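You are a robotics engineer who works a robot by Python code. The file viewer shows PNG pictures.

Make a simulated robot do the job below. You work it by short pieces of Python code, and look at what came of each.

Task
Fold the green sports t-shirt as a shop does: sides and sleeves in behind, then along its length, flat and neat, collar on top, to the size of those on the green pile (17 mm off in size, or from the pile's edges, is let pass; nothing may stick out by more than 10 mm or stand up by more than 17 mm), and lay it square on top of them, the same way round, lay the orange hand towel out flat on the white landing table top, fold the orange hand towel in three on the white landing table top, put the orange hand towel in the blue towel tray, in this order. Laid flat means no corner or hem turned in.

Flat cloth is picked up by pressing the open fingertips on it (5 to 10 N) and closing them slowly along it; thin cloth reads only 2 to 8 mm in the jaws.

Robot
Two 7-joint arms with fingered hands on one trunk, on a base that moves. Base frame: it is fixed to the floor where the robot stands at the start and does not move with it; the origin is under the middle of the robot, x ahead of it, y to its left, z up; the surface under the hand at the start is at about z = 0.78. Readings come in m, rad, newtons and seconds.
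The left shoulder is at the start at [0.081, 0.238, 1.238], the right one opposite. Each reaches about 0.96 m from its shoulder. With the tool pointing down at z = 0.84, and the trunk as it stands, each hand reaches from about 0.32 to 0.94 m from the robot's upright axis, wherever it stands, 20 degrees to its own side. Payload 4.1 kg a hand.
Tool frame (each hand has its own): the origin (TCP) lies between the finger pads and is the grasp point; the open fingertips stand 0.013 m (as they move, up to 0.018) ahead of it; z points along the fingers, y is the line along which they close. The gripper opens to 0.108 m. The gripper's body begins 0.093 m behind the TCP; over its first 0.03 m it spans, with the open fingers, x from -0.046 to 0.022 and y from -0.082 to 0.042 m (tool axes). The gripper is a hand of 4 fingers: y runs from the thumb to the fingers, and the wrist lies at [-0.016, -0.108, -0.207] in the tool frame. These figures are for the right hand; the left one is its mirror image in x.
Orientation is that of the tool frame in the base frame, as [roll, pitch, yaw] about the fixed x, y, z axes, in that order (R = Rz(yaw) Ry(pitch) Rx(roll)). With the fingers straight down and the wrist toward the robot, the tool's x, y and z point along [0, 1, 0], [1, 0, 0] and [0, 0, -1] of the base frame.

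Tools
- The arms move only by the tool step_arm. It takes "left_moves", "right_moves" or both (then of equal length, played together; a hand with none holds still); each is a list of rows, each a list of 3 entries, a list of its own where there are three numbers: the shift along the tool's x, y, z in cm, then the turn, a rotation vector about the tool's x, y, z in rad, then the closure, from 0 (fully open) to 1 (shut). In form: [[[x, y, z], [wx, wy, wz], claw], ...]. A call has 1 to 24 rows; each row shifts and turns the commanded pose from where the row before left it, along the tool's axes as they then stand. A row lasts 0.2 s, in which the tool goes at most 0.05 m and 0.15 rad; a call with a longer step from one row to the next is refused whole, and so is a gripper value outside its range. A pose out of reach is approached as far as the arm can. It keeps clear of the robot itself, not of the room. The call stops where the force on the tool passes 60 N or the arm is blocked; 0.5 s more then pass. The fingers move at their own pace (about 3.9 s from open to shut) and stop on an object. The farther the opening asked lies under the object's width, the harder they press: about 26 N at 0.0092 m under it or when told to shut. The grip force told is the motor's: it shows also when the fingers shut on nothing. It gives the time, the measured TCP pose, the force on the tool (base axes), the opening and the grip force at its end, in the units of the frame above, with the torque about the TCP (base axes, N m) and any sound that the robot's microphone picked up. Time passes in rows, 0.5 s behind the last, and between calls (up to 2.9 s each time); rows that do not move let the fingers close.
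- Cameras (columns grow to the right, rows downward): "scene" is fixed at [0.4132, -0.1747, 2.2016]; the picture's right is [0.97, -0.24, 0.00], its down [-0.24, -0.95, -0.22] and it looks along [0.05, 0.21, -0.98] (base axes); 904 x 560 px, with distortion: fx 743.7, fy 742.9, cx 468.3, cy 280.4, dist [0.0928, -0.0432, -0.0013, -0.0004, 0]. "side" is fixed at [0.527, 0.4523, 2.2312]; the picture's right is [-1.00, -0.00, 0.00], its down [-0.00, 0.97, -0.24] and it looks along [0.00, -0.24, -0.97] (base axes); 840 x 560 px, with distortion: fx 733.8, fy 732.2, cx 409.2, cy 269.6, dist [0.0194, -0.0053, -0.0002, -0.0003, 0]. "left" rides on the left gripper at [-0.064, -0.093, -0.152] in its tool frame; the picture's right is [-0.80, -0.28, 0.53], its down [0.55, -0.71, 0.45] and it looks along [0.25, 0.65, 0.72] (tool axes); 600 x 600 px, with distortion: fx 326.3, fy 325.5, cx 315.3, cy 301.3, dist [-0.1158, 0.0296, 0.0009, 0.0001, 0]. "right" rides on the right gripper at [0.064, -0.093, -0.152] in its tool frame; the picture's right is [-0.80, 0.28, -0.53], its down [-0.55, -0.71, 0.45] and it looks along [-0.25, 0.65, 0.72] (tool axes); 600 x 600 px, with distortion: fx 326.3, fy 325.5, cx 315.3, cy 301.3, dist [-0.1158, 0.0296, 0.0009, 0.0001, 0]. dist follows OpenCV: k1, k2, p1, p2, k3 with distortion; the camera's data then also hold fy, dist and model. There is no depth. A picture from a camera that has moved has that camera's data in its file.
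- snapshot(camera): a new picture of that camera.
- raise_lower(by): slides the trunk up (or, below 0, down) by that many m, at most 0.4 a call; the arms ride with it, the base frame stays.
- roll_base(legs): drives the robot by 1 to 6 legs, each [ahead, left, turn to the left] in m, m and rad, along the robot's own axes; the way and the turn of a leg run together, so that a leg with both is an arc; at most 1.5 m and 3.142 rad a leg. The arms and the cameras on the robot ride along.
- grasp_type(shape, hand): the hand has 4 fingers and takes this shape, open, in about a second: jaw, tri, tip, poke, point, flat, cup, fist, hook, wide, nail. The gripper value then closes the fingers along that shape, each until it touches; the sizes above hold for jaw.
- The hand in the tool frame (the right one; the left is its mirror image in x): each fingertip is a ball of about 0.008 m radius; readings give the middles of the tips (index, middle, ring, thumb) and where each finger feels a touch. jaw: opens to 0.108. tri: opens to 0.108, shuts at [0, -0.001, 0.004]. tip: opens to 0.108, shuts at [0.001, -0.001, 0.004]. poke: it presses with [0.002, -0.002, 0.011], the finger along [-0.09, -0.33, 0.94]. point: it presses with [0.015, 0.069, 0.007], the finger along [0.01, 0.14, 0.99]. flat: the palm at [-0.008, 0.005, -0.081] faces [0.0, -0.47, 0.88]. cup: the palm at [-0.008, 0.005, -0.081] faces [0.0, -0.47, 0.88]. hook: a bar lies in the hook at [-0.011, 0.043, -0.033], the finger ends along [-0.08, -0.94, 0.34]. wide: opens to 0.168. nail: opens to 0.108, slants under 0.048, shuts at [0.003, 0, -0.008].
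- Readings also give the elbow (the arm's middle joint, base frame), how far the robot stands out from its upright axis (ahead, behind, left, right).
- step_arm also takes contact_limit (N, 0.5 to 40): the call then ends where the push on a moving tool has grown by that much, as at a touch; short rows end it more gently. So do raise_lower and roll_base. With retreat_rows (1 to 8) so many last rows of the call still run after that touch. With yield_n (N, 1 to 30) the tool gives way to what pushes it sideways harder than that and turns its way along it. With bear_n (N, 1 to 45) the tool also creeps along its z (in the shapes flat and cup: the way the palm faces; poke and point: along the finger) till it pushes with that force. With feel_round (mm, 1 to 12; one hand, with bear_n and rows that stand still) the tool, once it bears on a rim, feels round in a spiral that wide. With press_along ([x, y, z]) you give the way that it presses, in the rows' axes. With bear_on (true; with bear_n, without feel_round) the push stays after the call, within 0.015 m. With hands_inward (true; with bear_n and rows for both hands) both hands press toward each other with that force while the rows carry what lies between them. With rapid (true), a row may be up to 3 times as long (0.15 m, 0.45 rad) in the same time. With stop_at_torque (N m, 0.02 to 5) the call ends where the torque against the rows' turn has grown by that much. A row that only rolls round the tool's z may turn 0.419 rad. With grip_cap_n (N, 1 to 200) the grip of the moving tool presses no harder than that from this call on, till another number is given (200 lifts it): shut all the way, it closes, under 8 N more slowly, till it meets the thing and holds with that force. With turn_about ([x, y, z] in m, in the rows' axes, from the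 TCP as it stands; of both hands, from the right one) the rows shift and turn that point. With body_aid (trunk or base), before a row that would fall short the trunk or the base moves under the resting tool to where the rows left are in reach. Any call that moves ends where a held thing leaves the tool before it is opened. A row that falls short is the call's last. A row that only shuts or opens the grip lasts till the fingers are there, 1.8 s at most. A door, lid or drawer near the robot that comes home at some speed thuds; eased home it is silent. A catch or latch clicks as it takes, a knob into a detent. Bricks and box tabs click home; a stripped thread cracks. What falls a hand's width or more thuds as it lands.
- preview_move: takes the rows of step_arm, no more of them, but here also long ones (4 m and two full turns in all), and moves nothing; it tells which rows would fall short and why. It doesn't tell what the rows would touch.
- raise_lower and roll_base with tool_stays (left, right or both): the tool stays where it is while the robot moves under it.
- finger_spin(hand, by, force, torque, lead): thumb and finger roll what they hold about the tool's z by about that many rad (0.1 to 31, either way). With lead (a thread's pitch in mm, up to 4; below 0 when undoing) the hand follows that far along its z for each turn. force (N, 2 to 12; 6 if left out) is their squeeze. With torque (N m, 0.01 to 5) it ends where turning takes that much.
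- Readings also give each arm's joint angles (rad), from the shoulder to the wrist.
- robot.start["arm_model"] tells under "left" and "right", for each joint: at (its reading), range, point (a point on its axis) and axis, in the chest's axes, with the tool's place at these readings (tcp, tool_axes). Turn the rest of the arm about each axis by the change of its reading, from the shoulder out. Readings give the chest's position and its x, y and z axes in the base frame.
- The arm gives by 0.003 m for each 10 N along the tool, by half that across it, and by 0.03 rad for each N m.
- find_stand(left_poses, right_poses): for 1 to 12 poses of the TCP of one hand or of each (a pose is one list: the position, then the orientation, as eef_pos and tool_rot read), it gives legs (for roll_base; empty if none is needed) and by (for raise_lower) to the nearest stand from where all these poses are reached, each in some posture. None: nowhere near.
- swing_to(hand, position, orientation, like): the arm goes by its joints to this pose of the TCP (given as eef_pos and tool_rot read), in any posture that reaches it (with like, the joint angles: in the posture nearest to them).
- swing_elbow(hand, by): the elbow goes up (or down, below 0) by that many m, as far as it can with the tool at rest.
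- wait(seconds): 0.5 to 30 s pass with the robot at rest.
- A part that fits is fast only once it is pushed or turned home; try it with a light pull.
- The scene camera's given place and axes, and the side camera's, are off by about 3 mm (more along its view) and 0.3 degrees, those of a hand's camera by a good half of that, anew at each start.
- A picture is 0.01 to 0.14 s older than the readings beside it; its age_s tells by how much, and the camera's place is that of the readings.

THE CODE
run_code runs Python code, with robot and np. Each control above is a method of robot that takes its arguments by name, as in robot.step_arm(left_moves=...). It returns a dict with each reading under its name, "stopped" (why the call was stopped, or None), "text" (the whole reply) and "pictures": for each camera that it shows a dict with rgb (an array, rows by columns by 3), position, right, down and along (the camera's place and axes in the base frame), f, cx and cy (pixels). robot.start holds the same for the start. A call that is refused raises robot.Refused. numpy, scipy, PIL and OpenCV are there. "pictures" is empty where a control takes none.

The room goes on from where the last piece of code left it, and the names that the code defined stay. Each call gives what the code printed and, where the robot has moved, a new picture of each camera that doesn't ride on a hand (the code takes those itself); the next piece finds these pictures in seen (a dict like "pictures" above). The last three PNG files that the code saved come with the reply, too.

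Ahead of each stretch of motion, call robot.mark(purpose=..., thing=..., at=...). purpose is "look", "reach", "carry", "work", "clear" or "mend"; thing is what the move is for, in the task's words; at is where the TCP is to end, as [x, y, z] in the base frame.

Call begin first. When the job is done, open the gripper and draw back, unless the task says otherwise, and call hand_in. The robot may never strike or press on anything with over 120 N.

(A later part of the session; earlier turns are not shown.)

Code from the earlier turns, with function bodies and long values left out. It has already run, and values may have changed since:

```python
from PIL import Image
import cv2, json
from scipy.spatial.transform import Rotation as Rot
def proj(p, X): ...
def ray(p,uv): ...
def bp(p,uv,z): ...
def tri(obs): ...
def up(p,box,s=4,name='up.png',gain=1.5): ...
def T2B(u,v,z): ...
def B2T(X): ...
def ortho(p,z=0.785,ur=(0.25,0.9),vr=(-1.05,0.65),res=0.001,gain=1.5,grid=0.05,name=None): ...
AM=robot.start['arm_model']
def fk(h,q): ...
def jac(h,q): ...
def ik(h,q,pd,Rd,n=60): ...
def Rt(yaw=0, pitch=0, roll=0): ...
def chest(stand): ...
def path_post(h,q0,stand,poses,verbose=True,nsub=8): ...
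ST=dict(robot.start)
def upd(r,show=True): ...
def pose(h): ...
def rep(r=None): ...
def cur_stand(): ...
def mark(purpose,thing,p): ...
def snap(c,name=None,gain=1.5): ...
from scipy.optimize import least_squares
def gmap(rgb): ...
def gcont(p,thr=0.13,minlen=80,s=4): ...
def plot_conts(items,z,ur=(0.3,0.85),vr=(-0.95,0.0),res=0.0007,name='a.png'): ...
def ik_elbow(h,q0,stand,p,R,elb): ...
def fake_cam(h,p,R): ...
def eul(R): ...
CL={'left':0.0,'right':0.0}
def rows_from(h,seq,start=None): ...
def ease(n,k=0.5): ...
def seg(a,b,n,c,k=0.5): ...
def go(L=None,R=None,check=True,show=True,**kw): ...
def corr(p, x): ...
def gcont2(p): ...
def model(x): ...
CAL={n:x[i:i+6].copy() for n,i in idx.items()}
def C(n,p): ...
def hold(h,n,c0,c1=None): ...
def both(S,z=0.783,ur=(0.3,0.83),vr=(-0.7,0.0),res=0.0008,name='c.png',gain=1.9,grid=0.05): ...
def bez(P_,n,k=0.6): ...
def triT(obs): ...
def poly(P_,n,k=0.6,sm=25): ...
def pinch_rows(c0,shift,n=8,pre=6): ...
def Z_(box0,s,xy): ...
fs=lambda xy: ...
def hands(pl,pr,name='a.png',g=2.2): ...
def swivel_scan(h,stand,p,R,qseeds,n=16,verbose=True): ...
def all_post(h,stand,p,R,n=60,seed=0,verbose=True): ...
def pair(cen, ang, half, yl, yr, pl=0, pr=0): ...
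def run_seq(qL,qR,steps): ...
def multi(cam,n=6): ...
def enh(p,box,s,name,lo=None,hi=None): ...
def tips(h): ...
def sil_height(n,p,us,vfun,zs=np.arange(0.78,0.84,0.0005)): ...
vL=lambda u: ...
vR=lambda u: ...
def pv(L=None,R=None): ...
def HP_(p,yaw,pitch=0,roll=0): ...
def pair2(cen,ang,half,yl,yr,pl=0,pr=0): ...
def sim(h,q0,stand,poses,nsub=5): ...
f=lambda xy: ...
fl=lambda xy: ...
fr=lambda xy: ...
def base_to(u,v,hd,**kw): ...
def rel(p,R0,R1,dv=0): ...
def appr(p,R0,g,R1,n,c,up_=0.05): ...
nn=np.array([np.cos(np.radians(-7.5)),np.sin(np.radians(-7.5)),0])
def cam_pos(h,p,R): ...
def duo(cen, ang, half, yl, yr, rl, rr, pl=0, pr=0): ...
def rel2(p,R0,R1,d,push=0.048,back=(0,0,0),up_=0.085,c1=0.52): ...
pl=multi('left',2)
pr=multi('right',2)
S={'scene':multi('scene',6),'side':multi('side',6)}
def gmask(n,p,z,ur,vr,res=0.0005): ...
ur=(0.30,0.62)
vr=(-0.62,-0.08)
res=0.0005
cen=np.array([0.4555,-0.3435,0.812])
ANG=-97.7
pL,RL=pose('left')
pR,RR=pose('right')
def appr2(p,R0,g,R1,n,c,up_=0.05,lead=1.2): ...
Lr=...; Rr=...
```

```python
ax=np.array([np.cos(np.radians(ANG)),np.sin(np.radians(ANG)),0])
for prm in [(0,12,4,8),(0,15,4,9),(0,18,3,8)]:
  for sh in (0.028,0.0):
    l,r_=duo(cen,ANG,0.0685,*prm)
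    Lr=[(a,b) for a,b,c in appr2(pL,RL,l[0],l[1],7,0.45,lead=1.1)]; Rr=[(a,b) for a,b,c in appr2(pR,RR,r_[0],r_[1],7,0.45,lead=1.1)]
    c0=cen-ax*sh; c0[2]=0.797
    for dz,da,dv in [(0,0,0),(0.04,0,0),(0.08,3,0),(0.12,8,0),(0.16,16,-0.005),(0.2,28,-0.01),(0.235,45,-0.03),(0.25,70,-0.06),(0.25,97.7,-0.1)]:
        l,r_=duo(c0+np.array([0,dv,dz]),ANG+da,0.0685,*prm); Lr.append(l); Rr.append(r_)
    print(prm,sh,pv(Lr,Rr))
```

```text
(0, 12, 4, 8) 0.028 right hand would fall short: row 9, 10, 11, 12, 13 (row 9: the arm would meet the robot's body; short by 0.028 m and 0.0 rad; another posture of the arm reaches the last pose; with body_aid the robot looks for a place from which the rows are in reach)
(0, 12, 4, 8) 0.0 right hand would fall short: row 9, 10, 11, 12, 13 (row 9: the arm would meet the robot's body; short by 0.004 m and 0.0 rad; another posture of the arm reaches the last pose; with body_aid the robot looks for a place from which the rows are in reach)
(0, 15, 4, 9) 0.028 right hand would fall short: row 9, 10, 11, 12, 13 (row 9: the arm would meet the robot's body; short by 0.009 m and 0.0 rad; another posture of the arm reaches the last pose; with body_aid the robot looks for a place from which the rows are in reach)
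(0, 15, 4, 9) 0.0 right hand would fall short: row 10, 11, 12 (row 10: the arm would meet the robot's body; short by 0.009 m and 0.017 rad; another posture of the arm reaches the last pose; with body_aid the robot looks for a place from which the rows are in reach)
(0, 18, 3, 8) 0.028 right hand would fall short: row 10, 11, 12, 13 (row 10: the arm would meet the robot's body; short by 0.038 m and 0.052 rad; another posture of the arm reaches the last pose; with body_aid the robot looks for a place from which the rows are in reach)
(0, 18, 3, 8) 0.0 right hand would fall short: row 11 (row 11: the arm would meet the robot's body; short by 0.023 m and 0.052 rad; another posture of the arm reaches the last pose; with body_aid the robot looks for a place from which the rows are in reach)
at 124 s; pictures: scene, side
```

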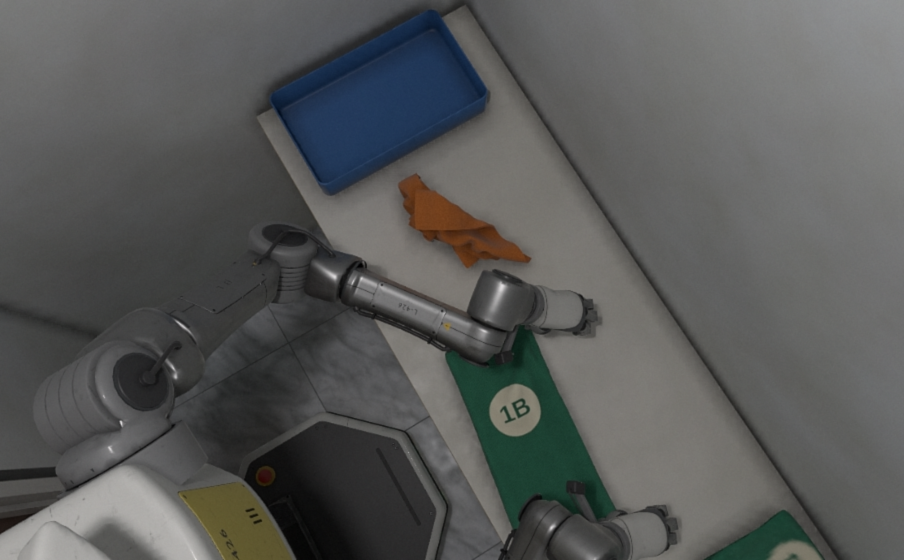

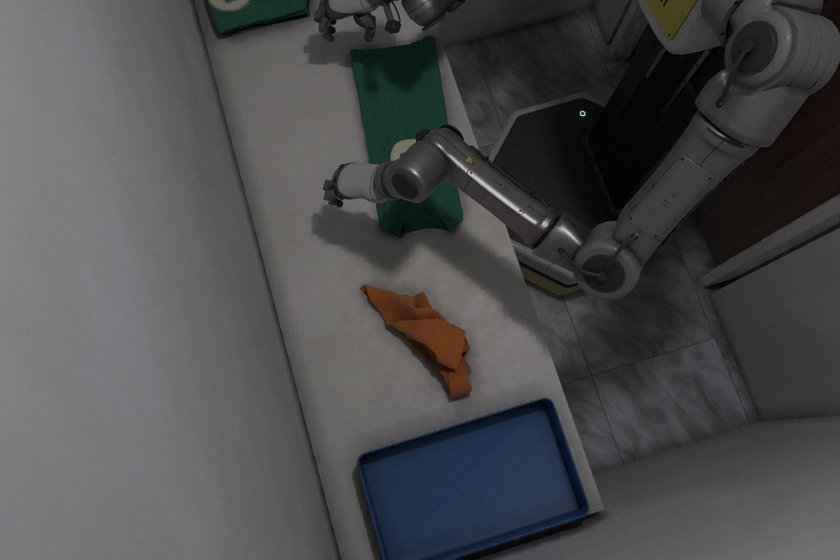

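```python
def best_q2(h,st_,p,R,q0):
    c,Rc=chest(st_); rg=np.array(AM[h]['range'])
    def f_(q):
        pp,RR,pts,_=fk(h,q)
        return np.r_[Rc@pp+c-np.array(p),0.3*Rot.from_matrix(R@(Rc@RR).T).as_rotvec(),0.002*(q[1]-0.6)]
    s=least_squares(f_,np.clip(q0,rg[:,0]+0.09,rg[:,1]-0.09),bounds=(rg[:,0]+0.08,rg[:,1]-0.08))
    return s.x,np.linalg.norm(s.fun[:6]),fk(h,s.x)[2][3]
for st_,prm in [((-0.037,-0.291,0.4,1.385),(0,12,4,8)),((-0.037,-0.291,0.4,1.385),(0,18,3,8)),((-0.04,-0.12,-20,1.385),(-3,8,5,7)),((-0.04,-0.12,-10,1.385),(-3,8,5,7)),((-0.04,-0.05,-20,1.385),(-3,8,5,7)),((-0.04,-0.05,-30,1.385),(-3,8,5,7)),((-0.04,0.0,-25,1.385),(-3,8,5,7))]:
    c0=cen-ax*0.028; c0[2]=0.797; o=[]; q=np.array([0,0,-0.8,1.3,-0.9,-1.7,2.0])
    for dz,da,dv in [(0,0,0),(0.04,0,0),(0.08,3,0),(0.12,8,0),(0.16,16,-0.005),(0.2,28,-0.01),(0.235,45,-0.03)]:
        l,r_=duo(c0+np.array([0,dv,dz]),ANG+da,0.0685,*prm)
        q,e,el=best_q2('right',st_,*r_,q); o.append('%.2f/%.2f(%.3f)'%(q[1],el[1],e))
    print(st_,prm,*o)
```

```text
(-0.037, -0.291, 0.4, 1.385) (0, 12, 4, 8) -0.18/-0.15(0.000) -0.28/-0.11(0.000) -0.32/-0.10(0.001) -0.32/-0.10(0.006) -0.32/-0.10(0.001) -0.27/-0.12(0.000) -0.16/-0.16(0.000)
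(-0.037, -0.291, 0.4, 1.385) (0, 18, 3, 8) -0.11/-0.17(0.000) -0.21/-0.14(0.000) -0.26/-0.12(0.000) -0.28/-0.11(0.000) -0.26/-0.12(0.000) -0.21/-0.14(0.000) -0.10/-0.18(0.000)
(-0.04, -0.12, -20, 1.385) (-3, 8, 5, 7) 0.09/-0.23(0.000) -0.05/-0.19(0.000) -0.12/-0.17(0.000) -0.15/-0.16(0.000) -0.13/-0.17(0.000) -0.08/-0.19(0.000) 0.12/-0.26(0.000)
(-0.04, -0.12, -10, 1.385) (-3, 8, 5, 7) 0.11/-0.25(0.000) -0.02/-0.21(0.000) -0.09/-0.19(0.000) -0.12/-0.17(0.000) -0.11/-0.18(0.000) -0.06/-0.20(0.000) 0.09/-0.26(0.000)
(-0.04, -0.05, -20, 1.385) (-3, 8, 5, 7) 0.38/-0.32(0.000) 0.42/-0.33(0.000) 0.48/-0.35(0.003) 0.54/-0.36(0.002) 0.63/-0.39(0.000) 0.73/-0.43(0.000) 0.60/-0.42(0.000)
(-0.04, -0.05, -30, 1.385) (-3, 8, 5, 7) 0.20/-0.25(0.000) 0.24/-0.26(0.000) 0.30/-0.27(0.000) 0.36/-0.28(0.000) 0.45/-0.31(0.000) 0.58/-0.35(0.000) 0.60/-0.30(0.000)
(-0.04, 0.0, -25, 1.385) (-3, 8, 5, 7) 0.39/-0.32(0.000) 0.44/-0.33(0.000) 0.50/-0.34(0.000) 0.56/-0.36(0.000) 0.62/-0.40(0.000) 0.60/-0.41(0.000) 0.60/-0.42(0.000)
at 124 s; pictures: none, as the robot has not moved
```

```python
qL=np.array(ST['left_joint angles']); qR=np.array(ST['right_joint angles'])
prm=(-3,8,5,7); prm2=(-8,0,13,0)
def simseq(stA,stB,show=True):
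    steps=[]
    c0=cen-ax*0.028; c0[2]=0.797
    steps.append((stA,)+duo(cen+[0,0,0.06],ANG,0.0685,*prm)); steps.append((stA,)+duo(c0,ANG,0.0685,*prm))
    for dz,da,du,dv in [(0.12,0,0,0),(0.22,8,0,-0.01),(0.25,50,0.0,-0.05),(0.25,97.7,0.03,-0.12)]:
        steps.append((stA,)+duo(c0+np.array([du,dv,dz]),ANG+da,0.0685,*prm))
    for u,z,pt in [(0.57,1.045,0),(0.60,0.99,3),(0.68,0.905,8),(0.765,0.843,15)]:
        steps.append((stB,)+duo([u,-0.7615,z],0,0.0685,*prm2,pt,pt))
    return run_seq(qL,qR,steps)
_=simseq((0.0,-0.06,-25,1.385),(0.10,-0.37,-25,1.385))
```

```text
left [ 0.523 -0.353  0.872] err 0.0000 q [ 0.8   0.39 -1.11  1.43  1.16 -0.87 -0.31] elb [0.48 0.07 1.14] wr [ 0.58 -0.25  1.08]
right [ 0.388 -0.334  0.872] err 0.0000 q [-0.05 -0.22 -0.6   1.65 -0.87 -1.68  1.63] elb [ 0.02 -0.22  1.01] wr [ 0.35 -0.23  1.08]
left [ 0.527 -0.325  0.797] err 0.0002 q [ 0.73  0.36 -1.13  1.28  1.22 -0.77 -0.49] elb [0.46 0.07 1.12] wr [ 0.58 -0.22  1.  ]
right [ 0.391 -0.307  0.797] err 0.0002 q [-0.06 -0.23 -0.63  1.42 -0.87 -1.54  1.83] elb [ 0.02 -0.22  1.01] wr [ 0.35 -0.2   1.  ]
left [ 0.527 -0.325  0.917] err 0.0000 q [ 0.81  0.5  -1.08  1.61  1.17 -0.94 -0.24] elb [0.49 0.1  1.16] wr [ 0.58 -0.23  1.12]
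right [ 0.391 -0.307  0.917] err 0.0000 q [-0.04 -0.29 -0.65  1.71 -0.93 -1.78  1.58] elb [ 0.03 -0.2   1.02] wr [ 0.35 -0.2   1.12]
left [ 0.528 -0.325  1.017] err 0.0001 q [ 0.86  0.57 -1.    1.83  1.08 -1.07  0.09] elb [0.51 0.12 1.19] wr [ 0.57 -0.22  1.22]
right [ 0.391 -0.326  1.017] err 0.0000 q [ 0.08 -0.29 -0.63  1.96 -0.93 -1.94  1.24] elb [ 0.07 -0.21  1.02] wr [ 0.33 -0.23  1.22]
left [ 0.51  -0.32   1.047] err 0.0000 q [ 0.73  0.45 -0.97  2.04  0.45 -1.45  0.94] elb [0.47 0.11 1.14] wr [ 0.47 -0.21  1.25]
right [ 0.409 -0.412  1.047] err 0.0000 q [ 0.19 -0.02 -0.4   2.24 -0.29 -1.83  0.61] elb [ 0.07 -0.33  1.01] wr [ 0.3  -0.37  1.25]
left [ 0.489 -0.367  1.047] err 0.0000 q [ 0.75  0.07 -1.01  1.78  0.03 -1.96  1.58] elb [ 0.41 -0.02  1.11] wr [ 0.38 -0.33  1.25]
right [ 0.489 -0.504  1.047] err 0.0000 q [ 0.45  0.28 -0.11  1.92  0.64 -1.66 -0.04] elb [ 0.11 -0.48  1.06] wr [ 0.39 -0.56  1.25]
left [ 0.57  -0.693  1.045] err 0.0001 q [ 0.69  0.1  -1.03  1.85  0.01 -1.82  1.59] elb [ 0.5  -0.31  1.09] wr [ 0.47 -0.62  1.24]
right [ 0.57  -0.83   1.045] err 0.0001 q [ 0.39  0.29 -0.16  2.01  0.44 -1.65  0.04] elb [ 0.19 -0.78  1.05] wr [ 0.46 -0.85  1.25]
left [ 0.6   -0.693  0.99 ] err 0.0001 q [ 0.66  0.15 -1.08  1.73 -0.05 -1.64  1.63] elb [ 0.5  -0.29  1.09] wr [ 0.49 -0.61  1.18]
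right [ 0.6  -0.83  0.99] err 0.0001 q [ 0.35  0.25 -0.19  1.86  0.39 -1.43 -0.02] elb [ 0.19 -0.76  1.04] wr [ 0.48 -0.85  1.19]
left [ 0.68  -0.693  0.905] err 0.0000 q [ 0.66  0.19 -1.13  1.4  -0.13 -1.28  1.7 ] elb [ 0.51 -0.28  1.09] wr [ 0.56 -0.61  1.09]
right [ 0.68  -0.83   0.905] err 0.0000 q [ 0.43  0.17 -0.23  1.46  0.36 -1.03 -0.11] elb [ 0.22 -0.74  1.05] wr [ 0.54 -0.85  1.1 ]
left [ 0.765 -0.693  0.843] err 0.0000 q [ 0.72  0.14 -1.18  0.95 -0.27 -0.92  1.87] elb [ 0.51 -0.31  1.1 ] wr [ 0.62 -0.61  1.01]
right [ 0.765 -0.83   0.843] err 0.0000 q [ 0.62  0.1  -0.25  0.93  0.46 -0.59 -0.24] elb [ 0.29 -0.73  1.09] wr [ 0.61 -0.85  1.02]
at 124 s; pictures: none, as the robot has not moved
```

```python
mark('reach','green sports t-shirt',[0.605,-0.247,0.906])
r=base_to(0.0,-0.06,-25)
pl=multi('left',2); pr=multi('right',2); hands(pl,pr,'a.png',2.0)
pL,RL=pose('left'); pR,RR=pose('right')
for prm in [(-3,8,5,7),(-5,5,6,6)]:
    l,r_=duo(cen,ANG,0.0685,*prm)
    Lr=[(a,b) for a,b,c in appr2(pL,RL,l[0],l[1],7,0.45,lead=1.1)]; Rr=[(a,b) for a,b,c in appr2(pR,RR,r_[0],r_[1],7,0.45,lead=1.1)]
    c0=cen-ax*0.028; c0[2]=0.797
    for dz,da,du,dv in [(0,0,0,0),(0.06,0,0,0),(0.12,0,0,0),(0.18,2,0,0),(0.22,10,0,-0.01),(0.245,30,0,-0.03),(0.25,60,0.01,-0.06),(0.25,97.7,0.03,-0.12)]:
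        l,r_=duo(c0+np.array([du,dv,dz]),ANG+da,0.0685,*prm); Lr.append(l); Rr.append(r_)
    print(prm,pv(Lr,Rr))
```

```text
left p [ 0.606  -0.2522  0.9059] yaw -53.6 z [-0.  0. -1.] F [-2.6 -1.7  0.9] w 0.0563 gf 0.1 elb [0.41 0.16 1.09] q [ 0.5   0.49 -0.85  1.72  0.38 -1.08  0.53]
right p [ 0.403  -0.5245  0.9038] yaw -50.2 z [ 0.  0. -1.] F [ 0.6  0.2 -1. ] w 0.0563 gf 0.1 elb [-0.   -0.41  1.01] q [ 0.12  0.22 -0.42  1.87 -0.26 -1.47  0.91]
t 126.7 base [-0.001 -0.068] hd -25.4 chest z 1.3851 out [0.7, 0.29, 0.46, 0.38]
(-3, 8, 5, 7) right hand would fall short: row 11, 12 (row 11: the arm would meet the robot's body; short by 0.036 m and 0.017 rad; another posture of the arm reaches the last pose; with body_aid the robot looks for a place from which the rows are in reach)
(-5, 5, 6, 6) right hand would fall short: row 11, 12, 13 (row 11: the arm would meet the robot's body; short by 0.061 m and 0.035 rad; another posture of the arm reaches the last pose; with body_aid the robot looks for a place from which the rows are in reach)
at 127 s; pictures: scene, side, a.png
```

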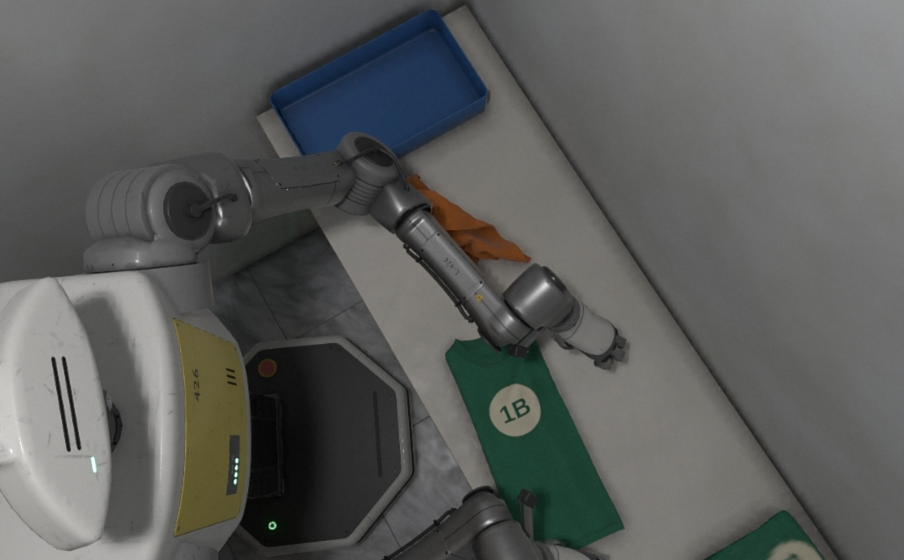

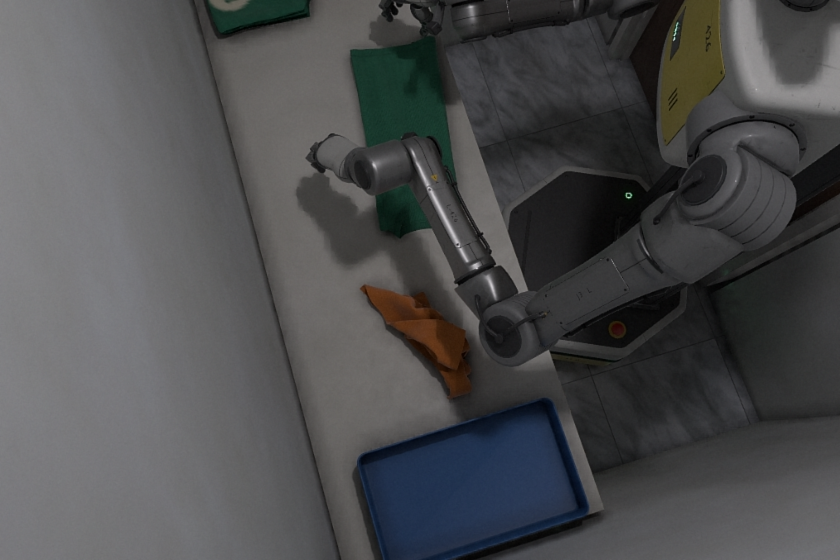

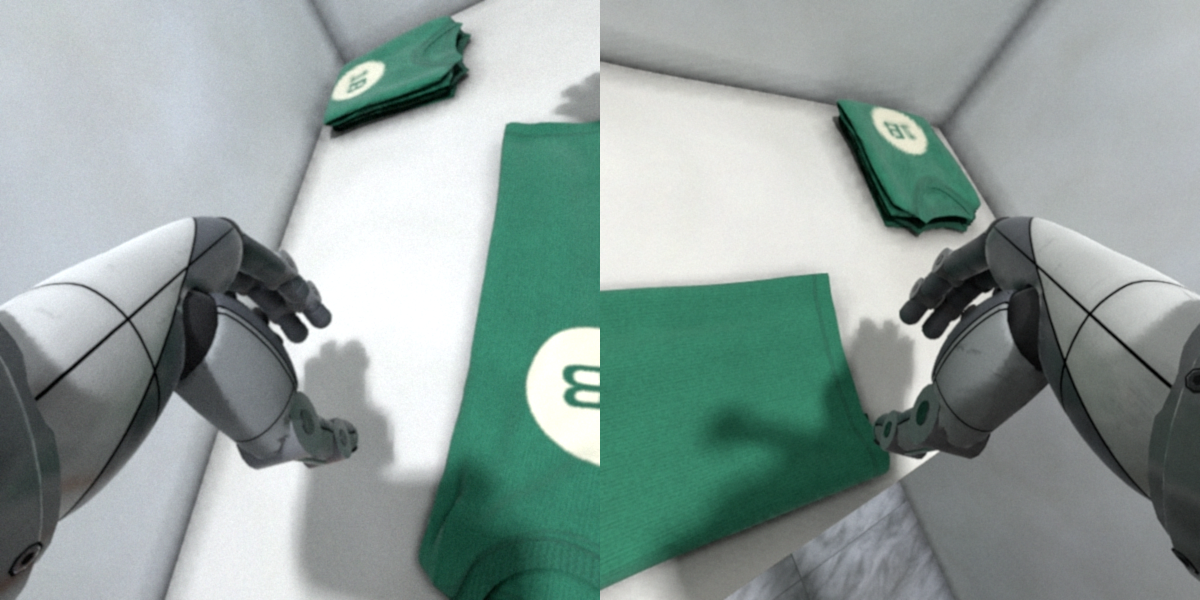

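```python
for prm in [(-3,8,5,7),(0,12,4,8)]:
  for path in [[(0,0,0,0),(0.06,0,0,0),(0.12,4,0.005,-0.005),(0.18,14,0.01,-0.015),(0.22,28,0.02,-0.03),(0.245,48,0.03,-0.05),(0.25,72,0.03,-0.08),(0.25,97.7,0.03,-0.12)],
               [(0,0,0,0),(0.06,0,0.003,-0.005),(0.12,2,0.012,-0.02),(0.18,7,0.025,-0.04),(0.22,16,0.04,-0.06),(0.245,36,0.045,-0.08),(0.25,66,0.04,-0.10),(0.25,97.7,0.03,-0.12)]]:
    l,r_=duo(cen,ANG,0.0685,*prm)
    Lr=[(a,b) for a,b,c in appr2(pL,RL,l[0],l[1],7,0.45,lead=1.1)]; Rr=[(a,b) for a,b,c in appr2(pR,RR,r_[0],r_[1],7,0.45,lead=1.1)]
    c0=cen-ax*0.028; c0[2]=0.797
    for dz,da,du,dv in path:
        l,r_=duo(c0+np.array([du,dv,dz]),ANG+da,0.0685,*prm); Lr.append(l); Rr.append(r_)
    print(prm,pv(Lr,Rr))
S={'scene':multi('scene',4),'side':multi('side',4)}
Image.fromarray(np.vstack([np.hstack([ortho(C(n_,p_) if n_ in CAL else p_,z=0.787,ur=(0.30,0.62),vr=(-0.62,-0.08),res=0.0007,gain=1.8) for n_,p_ in row]) for row in([('scene',S['scene']),('side',S['side'])],[('left',pl),('right',pr)])])).save('c.png')
```

```text
(-3, 8, 5, 7) every row is in reach
(-3, 8, 5, 7) every row is in reach
(0, 12, 4, 8) every row is in reach
(0, 12, 4, 8) every row is in reach
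at 127 s; pictures: scene, side, c.png
```

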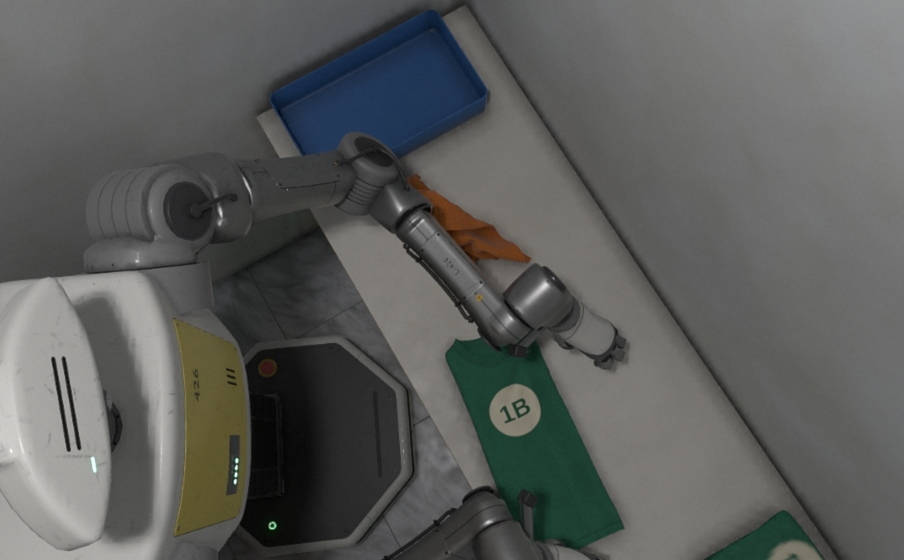

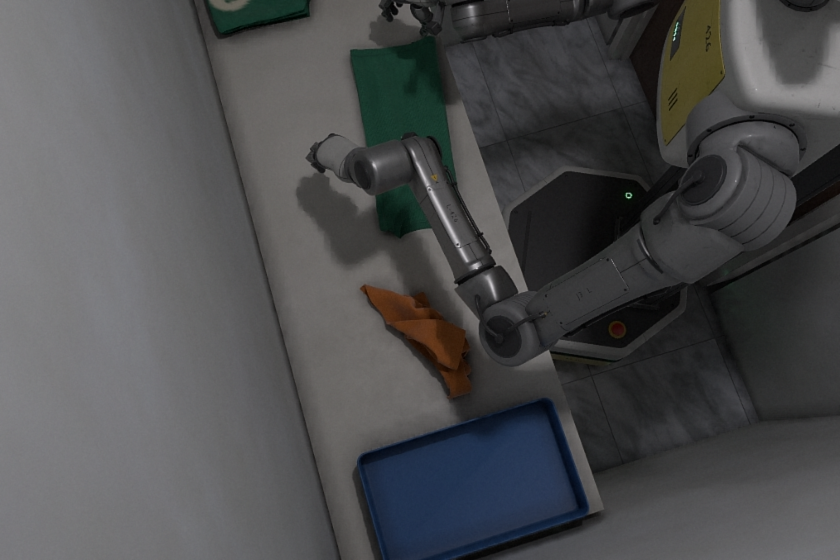

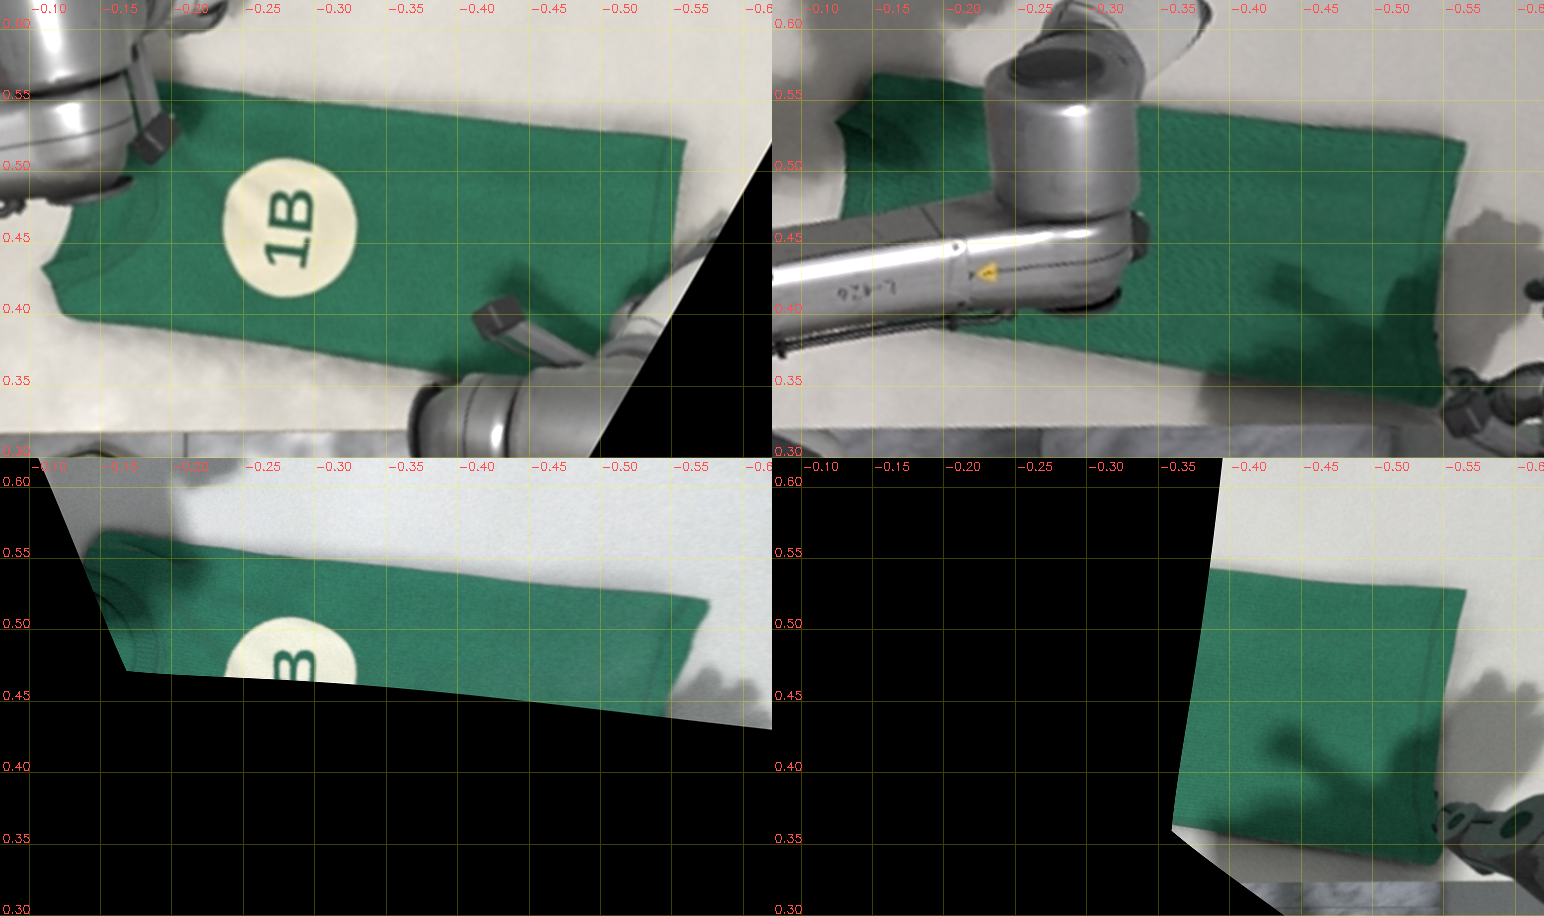

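```python
prm=(-3,8,5,7)
cen=np.array([0.4555,-0.3435,0.810])
l,r_=duo(cen,ANG,0.0675,*prm)
mark('reach','green sports t-shirt',l[0])
r=go(L=appr2(pL,RL,l[0],l[1],9,0.45,lead=1.2),R=appr2(pR,RR,r_[0],r_[1],9,0.45,lead=1.2))
print(tips('left')); print(tips('right'))
pl=multi('left',2); pr=multi('right',2); hands(pl,pr,'a.png',2.0)
```

```text
left p [ 0.5225 -0.3531  0.81  ] yaw -100.6 z [-0.09  0.01 -1.  ] F [-1.3  0.4  1.8] w 0.0563 gf 0.0 elb [0.45 0.05 1.13] q [ 0.76  0.33 -1.13  1.26  1.2  -0.78 -0.46]
right p [ 0.3881 -0.334   0.8096] yaw -89.7 z [ 0.12 -0.   -0.99] F [ 0.4 -0.2 -0.3] w 0.0563 gf 0.0 elb [ 0.02 -0.31  1.01] q [ 0.08 -0.02 -0.83  1.51 -0.6  -1.73  1.97]
t 129.0 base [-0.001 -0.068] hd -25.5 chest z 1.385 out [0.66, 0.29, 0.38, 0.31]
{"left joints allow a turn about the tool's z of": [0.698, -0.349], "right joints allow a turn about the tool's z of": [0.175, -4.538]}
[[ 0.50611527 -0.38716573  0.80640039]
 [ 0.52564074 -0.39152498  0.80546067]
 [ 0.54106805 -0.39572463  0.80748569]
 [ 0.53368125 -0.31764272  0.80724177]]
[[ 0.3974758  -0.37023802  0.80824356]
 [ 0.3787931  -0.37123897  0.80449993]
 [ 0.360111   -0.37193196  0.80579168]
 [ 0.3840301  -0.29660849  0.80626204]]
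at 129 s; pictures: scene, side, a.png
```

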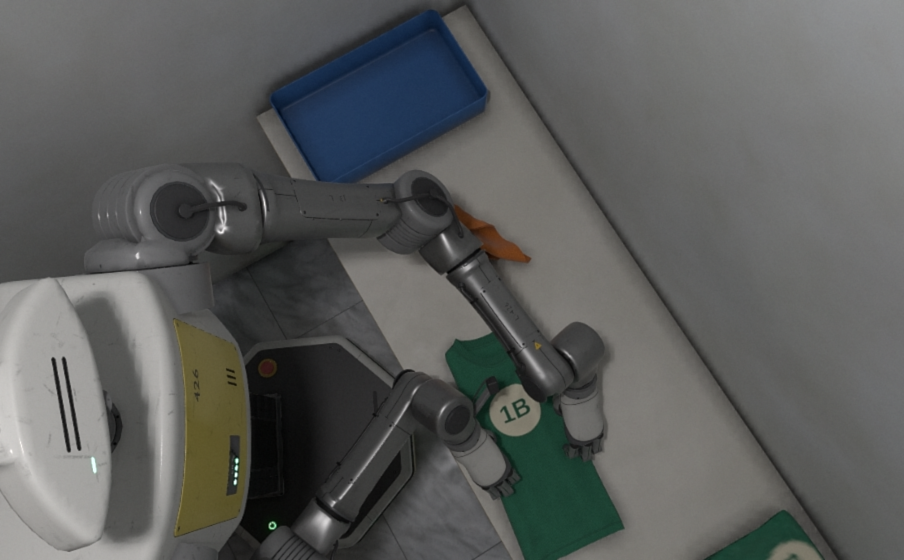

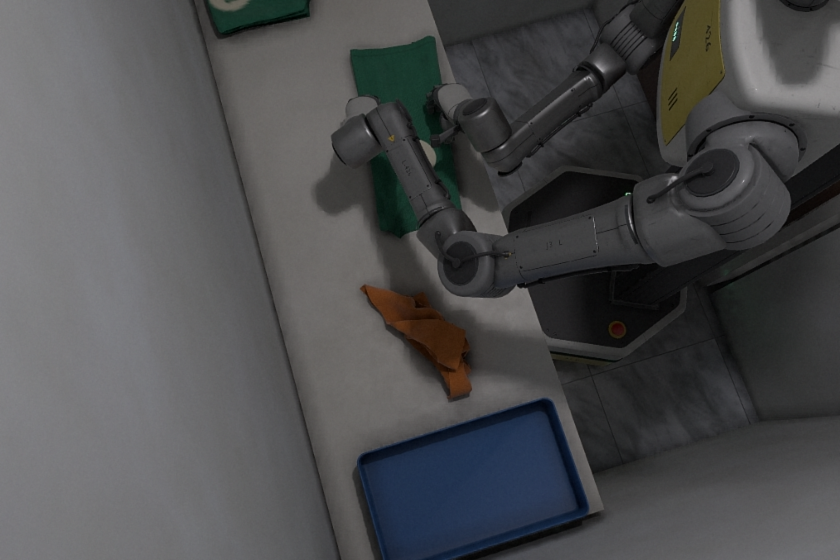

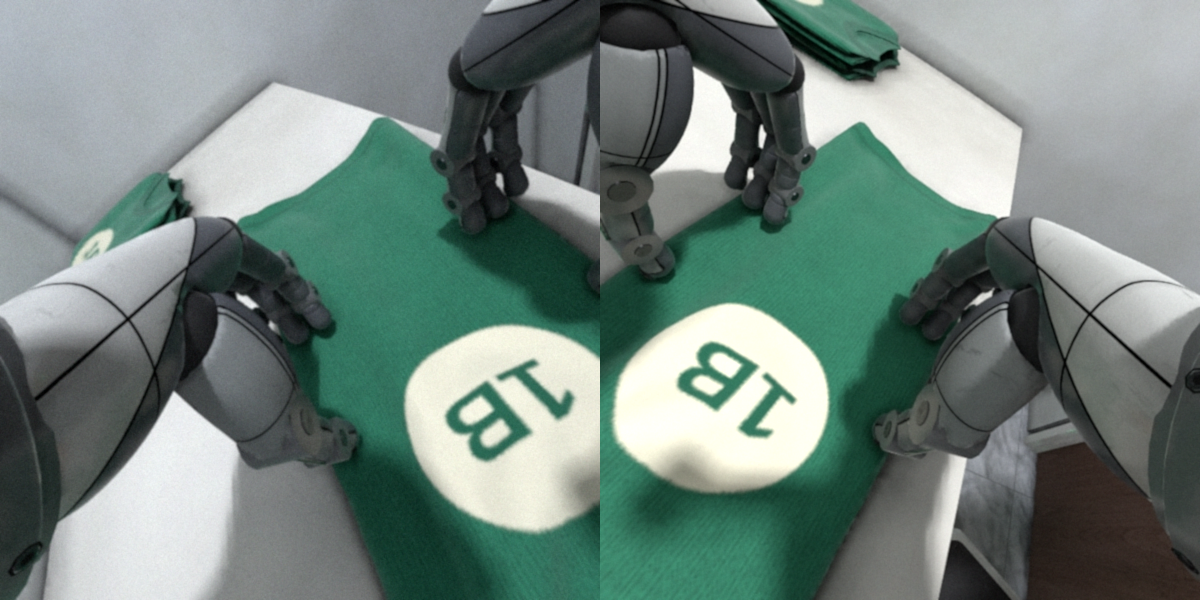

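```python
mark('work','green sports t-shirt',[0.525,-0.326,0.797])
rl_=[[list(a),list(b),c] for a,b,c in pinch_rows(0.45,-0.027,n=11,pre=7)]; rr_=[[list(a),list(b),c] for a,b,c in pinch_rows(0.45,-0.027,n=11,pre=7)]
rl_[0][0][0]=-0.2; rr_[0][0][0]=0.35; rr_[1][0][0]=0.2
print(robot.preview_move(left_moves=rl_,right_moves=rr_)['text'][:200])
r=upd(robot.step_arm(left_moves=rl_,right_moves=rr_,bear_n=7))
CL['left']=CL['right']=1.0
print(r['stopped'])
pl=multi('left',2); pr=multi('right',2); hands(pl,pr,'a.png',2.0)
```

```text
every row is in reach
left fingertips at the last pose, as now bent (base frame): [[0.591, -0.199, 0.806], [0.61, -0.197, 0.805], [0.627, -0.197, 0.808], [0.596, -0.124, 0.807]]
right fingertips at th
left p [ 0.5231 -0.3272  0.7943] yaw -100.6 z [-0.08  0.01 -1.  ] F [-0.5 -3.9  8.4] w 0.0129 gf 25.9 elb [0.45 0.07 1.12] q [ 0.72  0.36 -1.12  1.28  1.21 -0.76 -0.51]
right p [ 0.3959 -0.3076  0.7959] yaw -89.7 z [ 0.12 -0.   -0.99] F [ 1.3 -3.9  7.4] w 0.0126 gf 26.1 elb [ 0.03 -0.29  1.01] q [ 0.09 -0.08 -0.85  1.41 -0.62 -1.7   2.02]
t 133.5 base [-0.001 -0.068] hd -25.5 chest z 1.385 out [0.65, 0.29, 0.4, 0.3]
{'left_mean force': [0.44, -3.91, 8.18], 'right_mean force': [1.77, -3.57, 7.28], "left joints allow a turn about the tool's z of": [0.698, -0.175], "right joints allow a turn about the tool's z of": [0.0, -4.538]}
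None
at 134 s; pictures: scene, side, a.png
```

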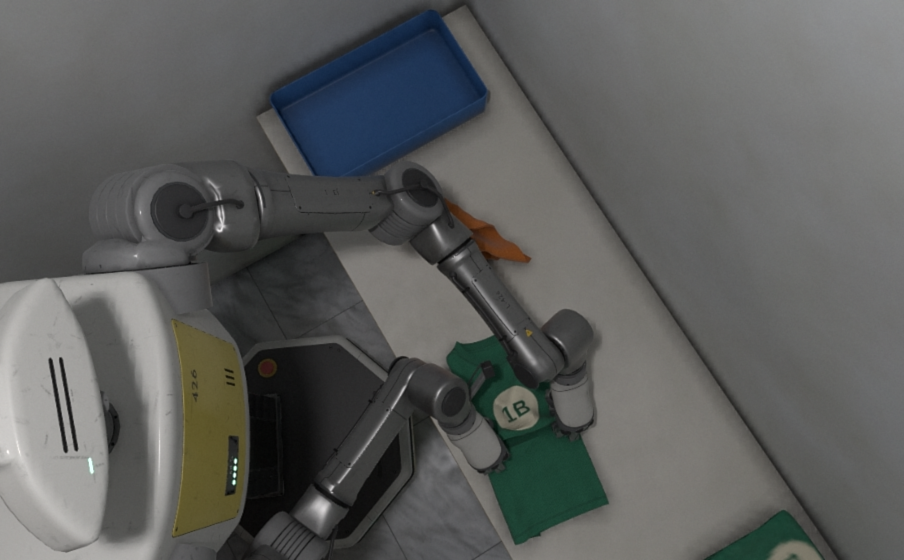

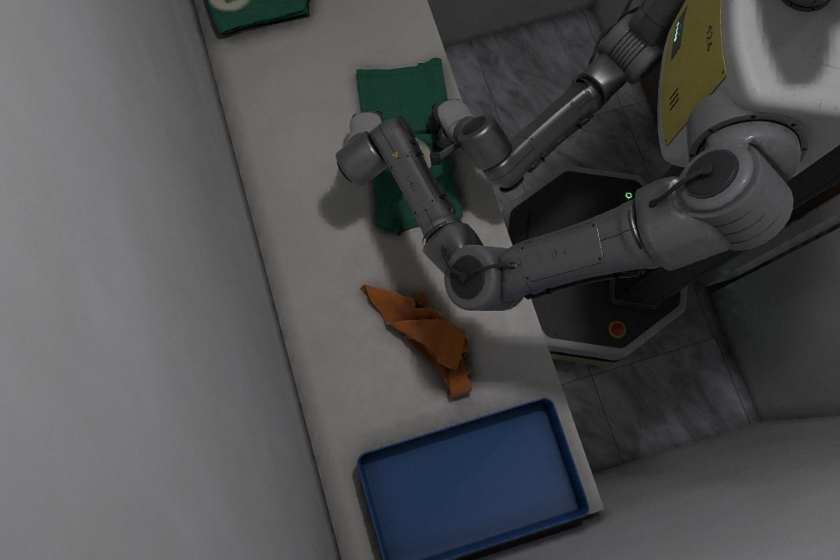

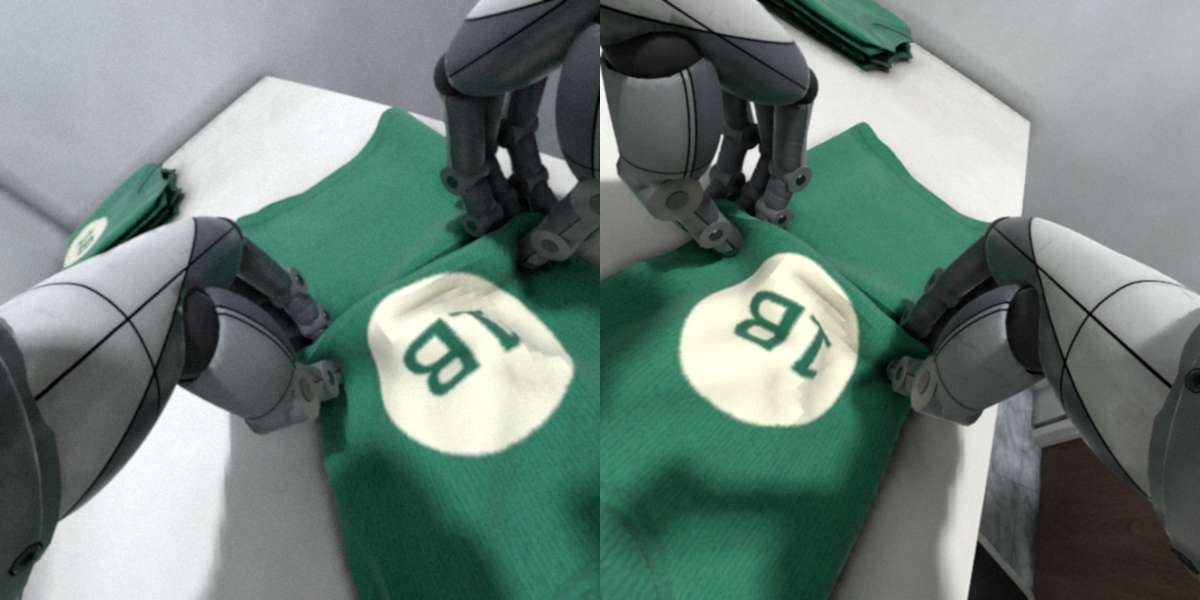

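```python
pL,RL=pose('left'); pR,RR=pose('right')
c0=(pL+pR)/2; dvec=pL-pR; half0=np.linalg.norm(dvec[:2])/2; ang0=np.degrees(np.arctan2(dvec[1],dvec[0]))-90
print(c0,half0,ang0)
prm=np.array([-100.6-ang0,-89.7-ang0,5,7]); prm2=np.array([-8,0,13,0.])
K=np.array([(0,0,0,0,0),(2,0.022,0,0,-0.001),(4,0.075,0.5,0.004,-0.007),(6,0.135,3,0.013,-0.022),(8,0.188,9,0.025,-0.041),(10,0.226,19,0.035,-0.06),(13,0.247,41,0.036,-0.082),(16,0.25,64,0.022,-0.103),(19,0.25,86,0.002,-0.119),(22,0.25,-ang0,-0.008,-0.125)])
from scipy.interpolate import PchipInterpolator
fK=PchipInterpolator(K[:,0],K[:,1:])
Lr=[];Rr=[]
for i in range(1,23):
    dz,da,du,dv=fK(i); s=da/(-ang0)
    l,r_=duo(c0+np.array([du,dv,dz]),ang0+da,half0+0.002*min(1,i/4),*(prm*(1-s)+prm2*s))
    Lr.append(l+(1.0,)); Rr.append(r_+(1.0,))
mark('carry','green sports t-shirt',Lr[-1][0])
r=go(L=Lr,R=Rr)
pl=multi('left',2); pr=multi('right',2); hands(pl,pr,'a.png',2.0)
```

```text
[ 0.45952168 -0.31740878  0.7951    ] 0.06435450644671278 -98.74060418210598
left p [ 0.4517 -0.3766  1.0413] yaw -8.3 z [-0.03 -0.21 -0.98] F [-0.9 -4.   0.4] w 0.0088 gf 26.0 elb [0.43 0.01 1.12] q [ 0.76  0.2  -1.16  1.94  0.11 -1.85  1.76]
right p [ 0.4503 -0.5099  1.0413] yaw 0.1 z [ 0.    0.01 -1.  ] F [ 0.4  0.6 -0.3] w 0.0066 gf 25.9 elb [ 0.04 -0.55  1.08] q [ 0.37  0.54 -0.38  2.11  0.55 -1.5   0.31]
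t 138.8 base [-0.001 -0.068] hd -25.5 chest z 1.3852 out [0.65, 0.29, 0.32, 0.5]
{"left joints allow a turn about the tool's z of": [1.92, -0.175], "right joints allow a turn about the tool's z of": [0.175, -3.84]}
at 139 s; pictures: scene, side, a.png
```

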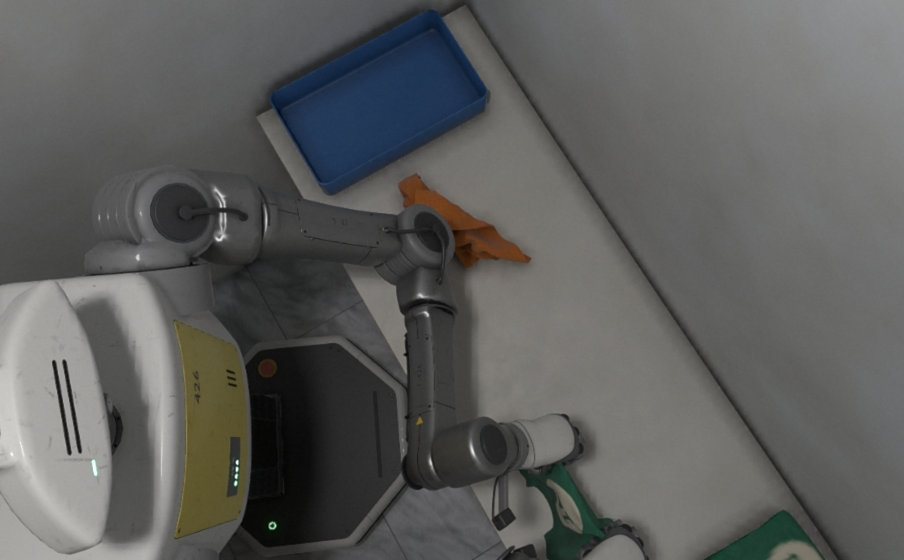

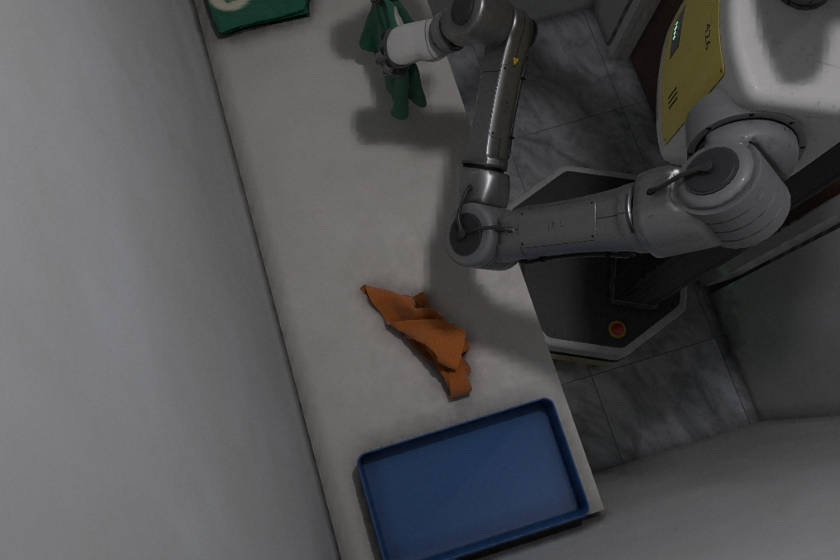

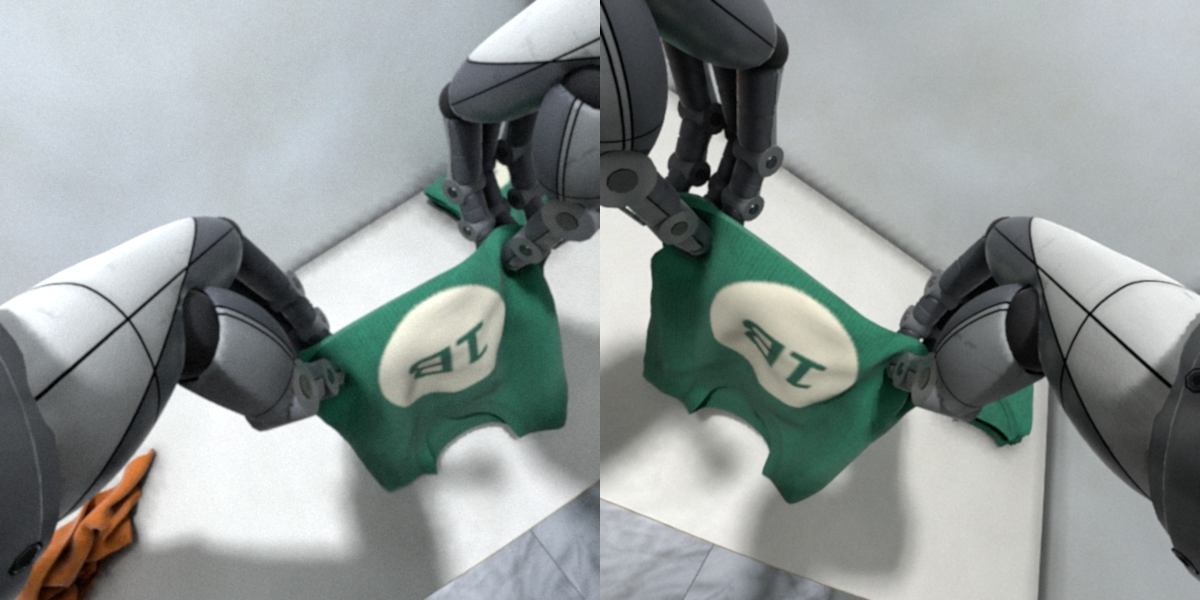

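```python
S={'scene':multi('scene',6),'side':multi('side',6)}
up(S['side'],(330,0,470,140),6,'a.png',3.2)
up(S['scene'],(490,420,660,560),6,'b.png',3.0)
hands(multi('left',4),multi('right',4),'c.png',2.6)
pl=multi('left',4); pr=multi('right',4)
for nm,a,b in [('neckL',(437,474),(91,414)),('neckR',(521,437),(163,474)),('shoulderL',(390,491),(44,377)),('shoulderR',(564,427),(189,502))]:
    X,res=tri([(pl,a),(pr,b)]); print(nm,np.round(B2T(X),4),res)
```

```text
neckL [ 0.4022 -0.4051  0.8412] [array([-2.4, -5.4]), array([-4.6,  4.7])]
neckR [ 0.3852 -0.4871  0.8559] [array([-2.2, -3.4]), array([-2.4,  3.5])]
shoulderL [ 0.4076 -0.3592  0.8639] [array([-1.9, -4.6]), array([-4.3,  4. ])]
shoulderR [ 0.3714 -0.5126  0.8846] [array([-3.2, -4.4]), array([-3. ,  4.8])]
at 141 s; pictures: a.png, b.png, c.png
```

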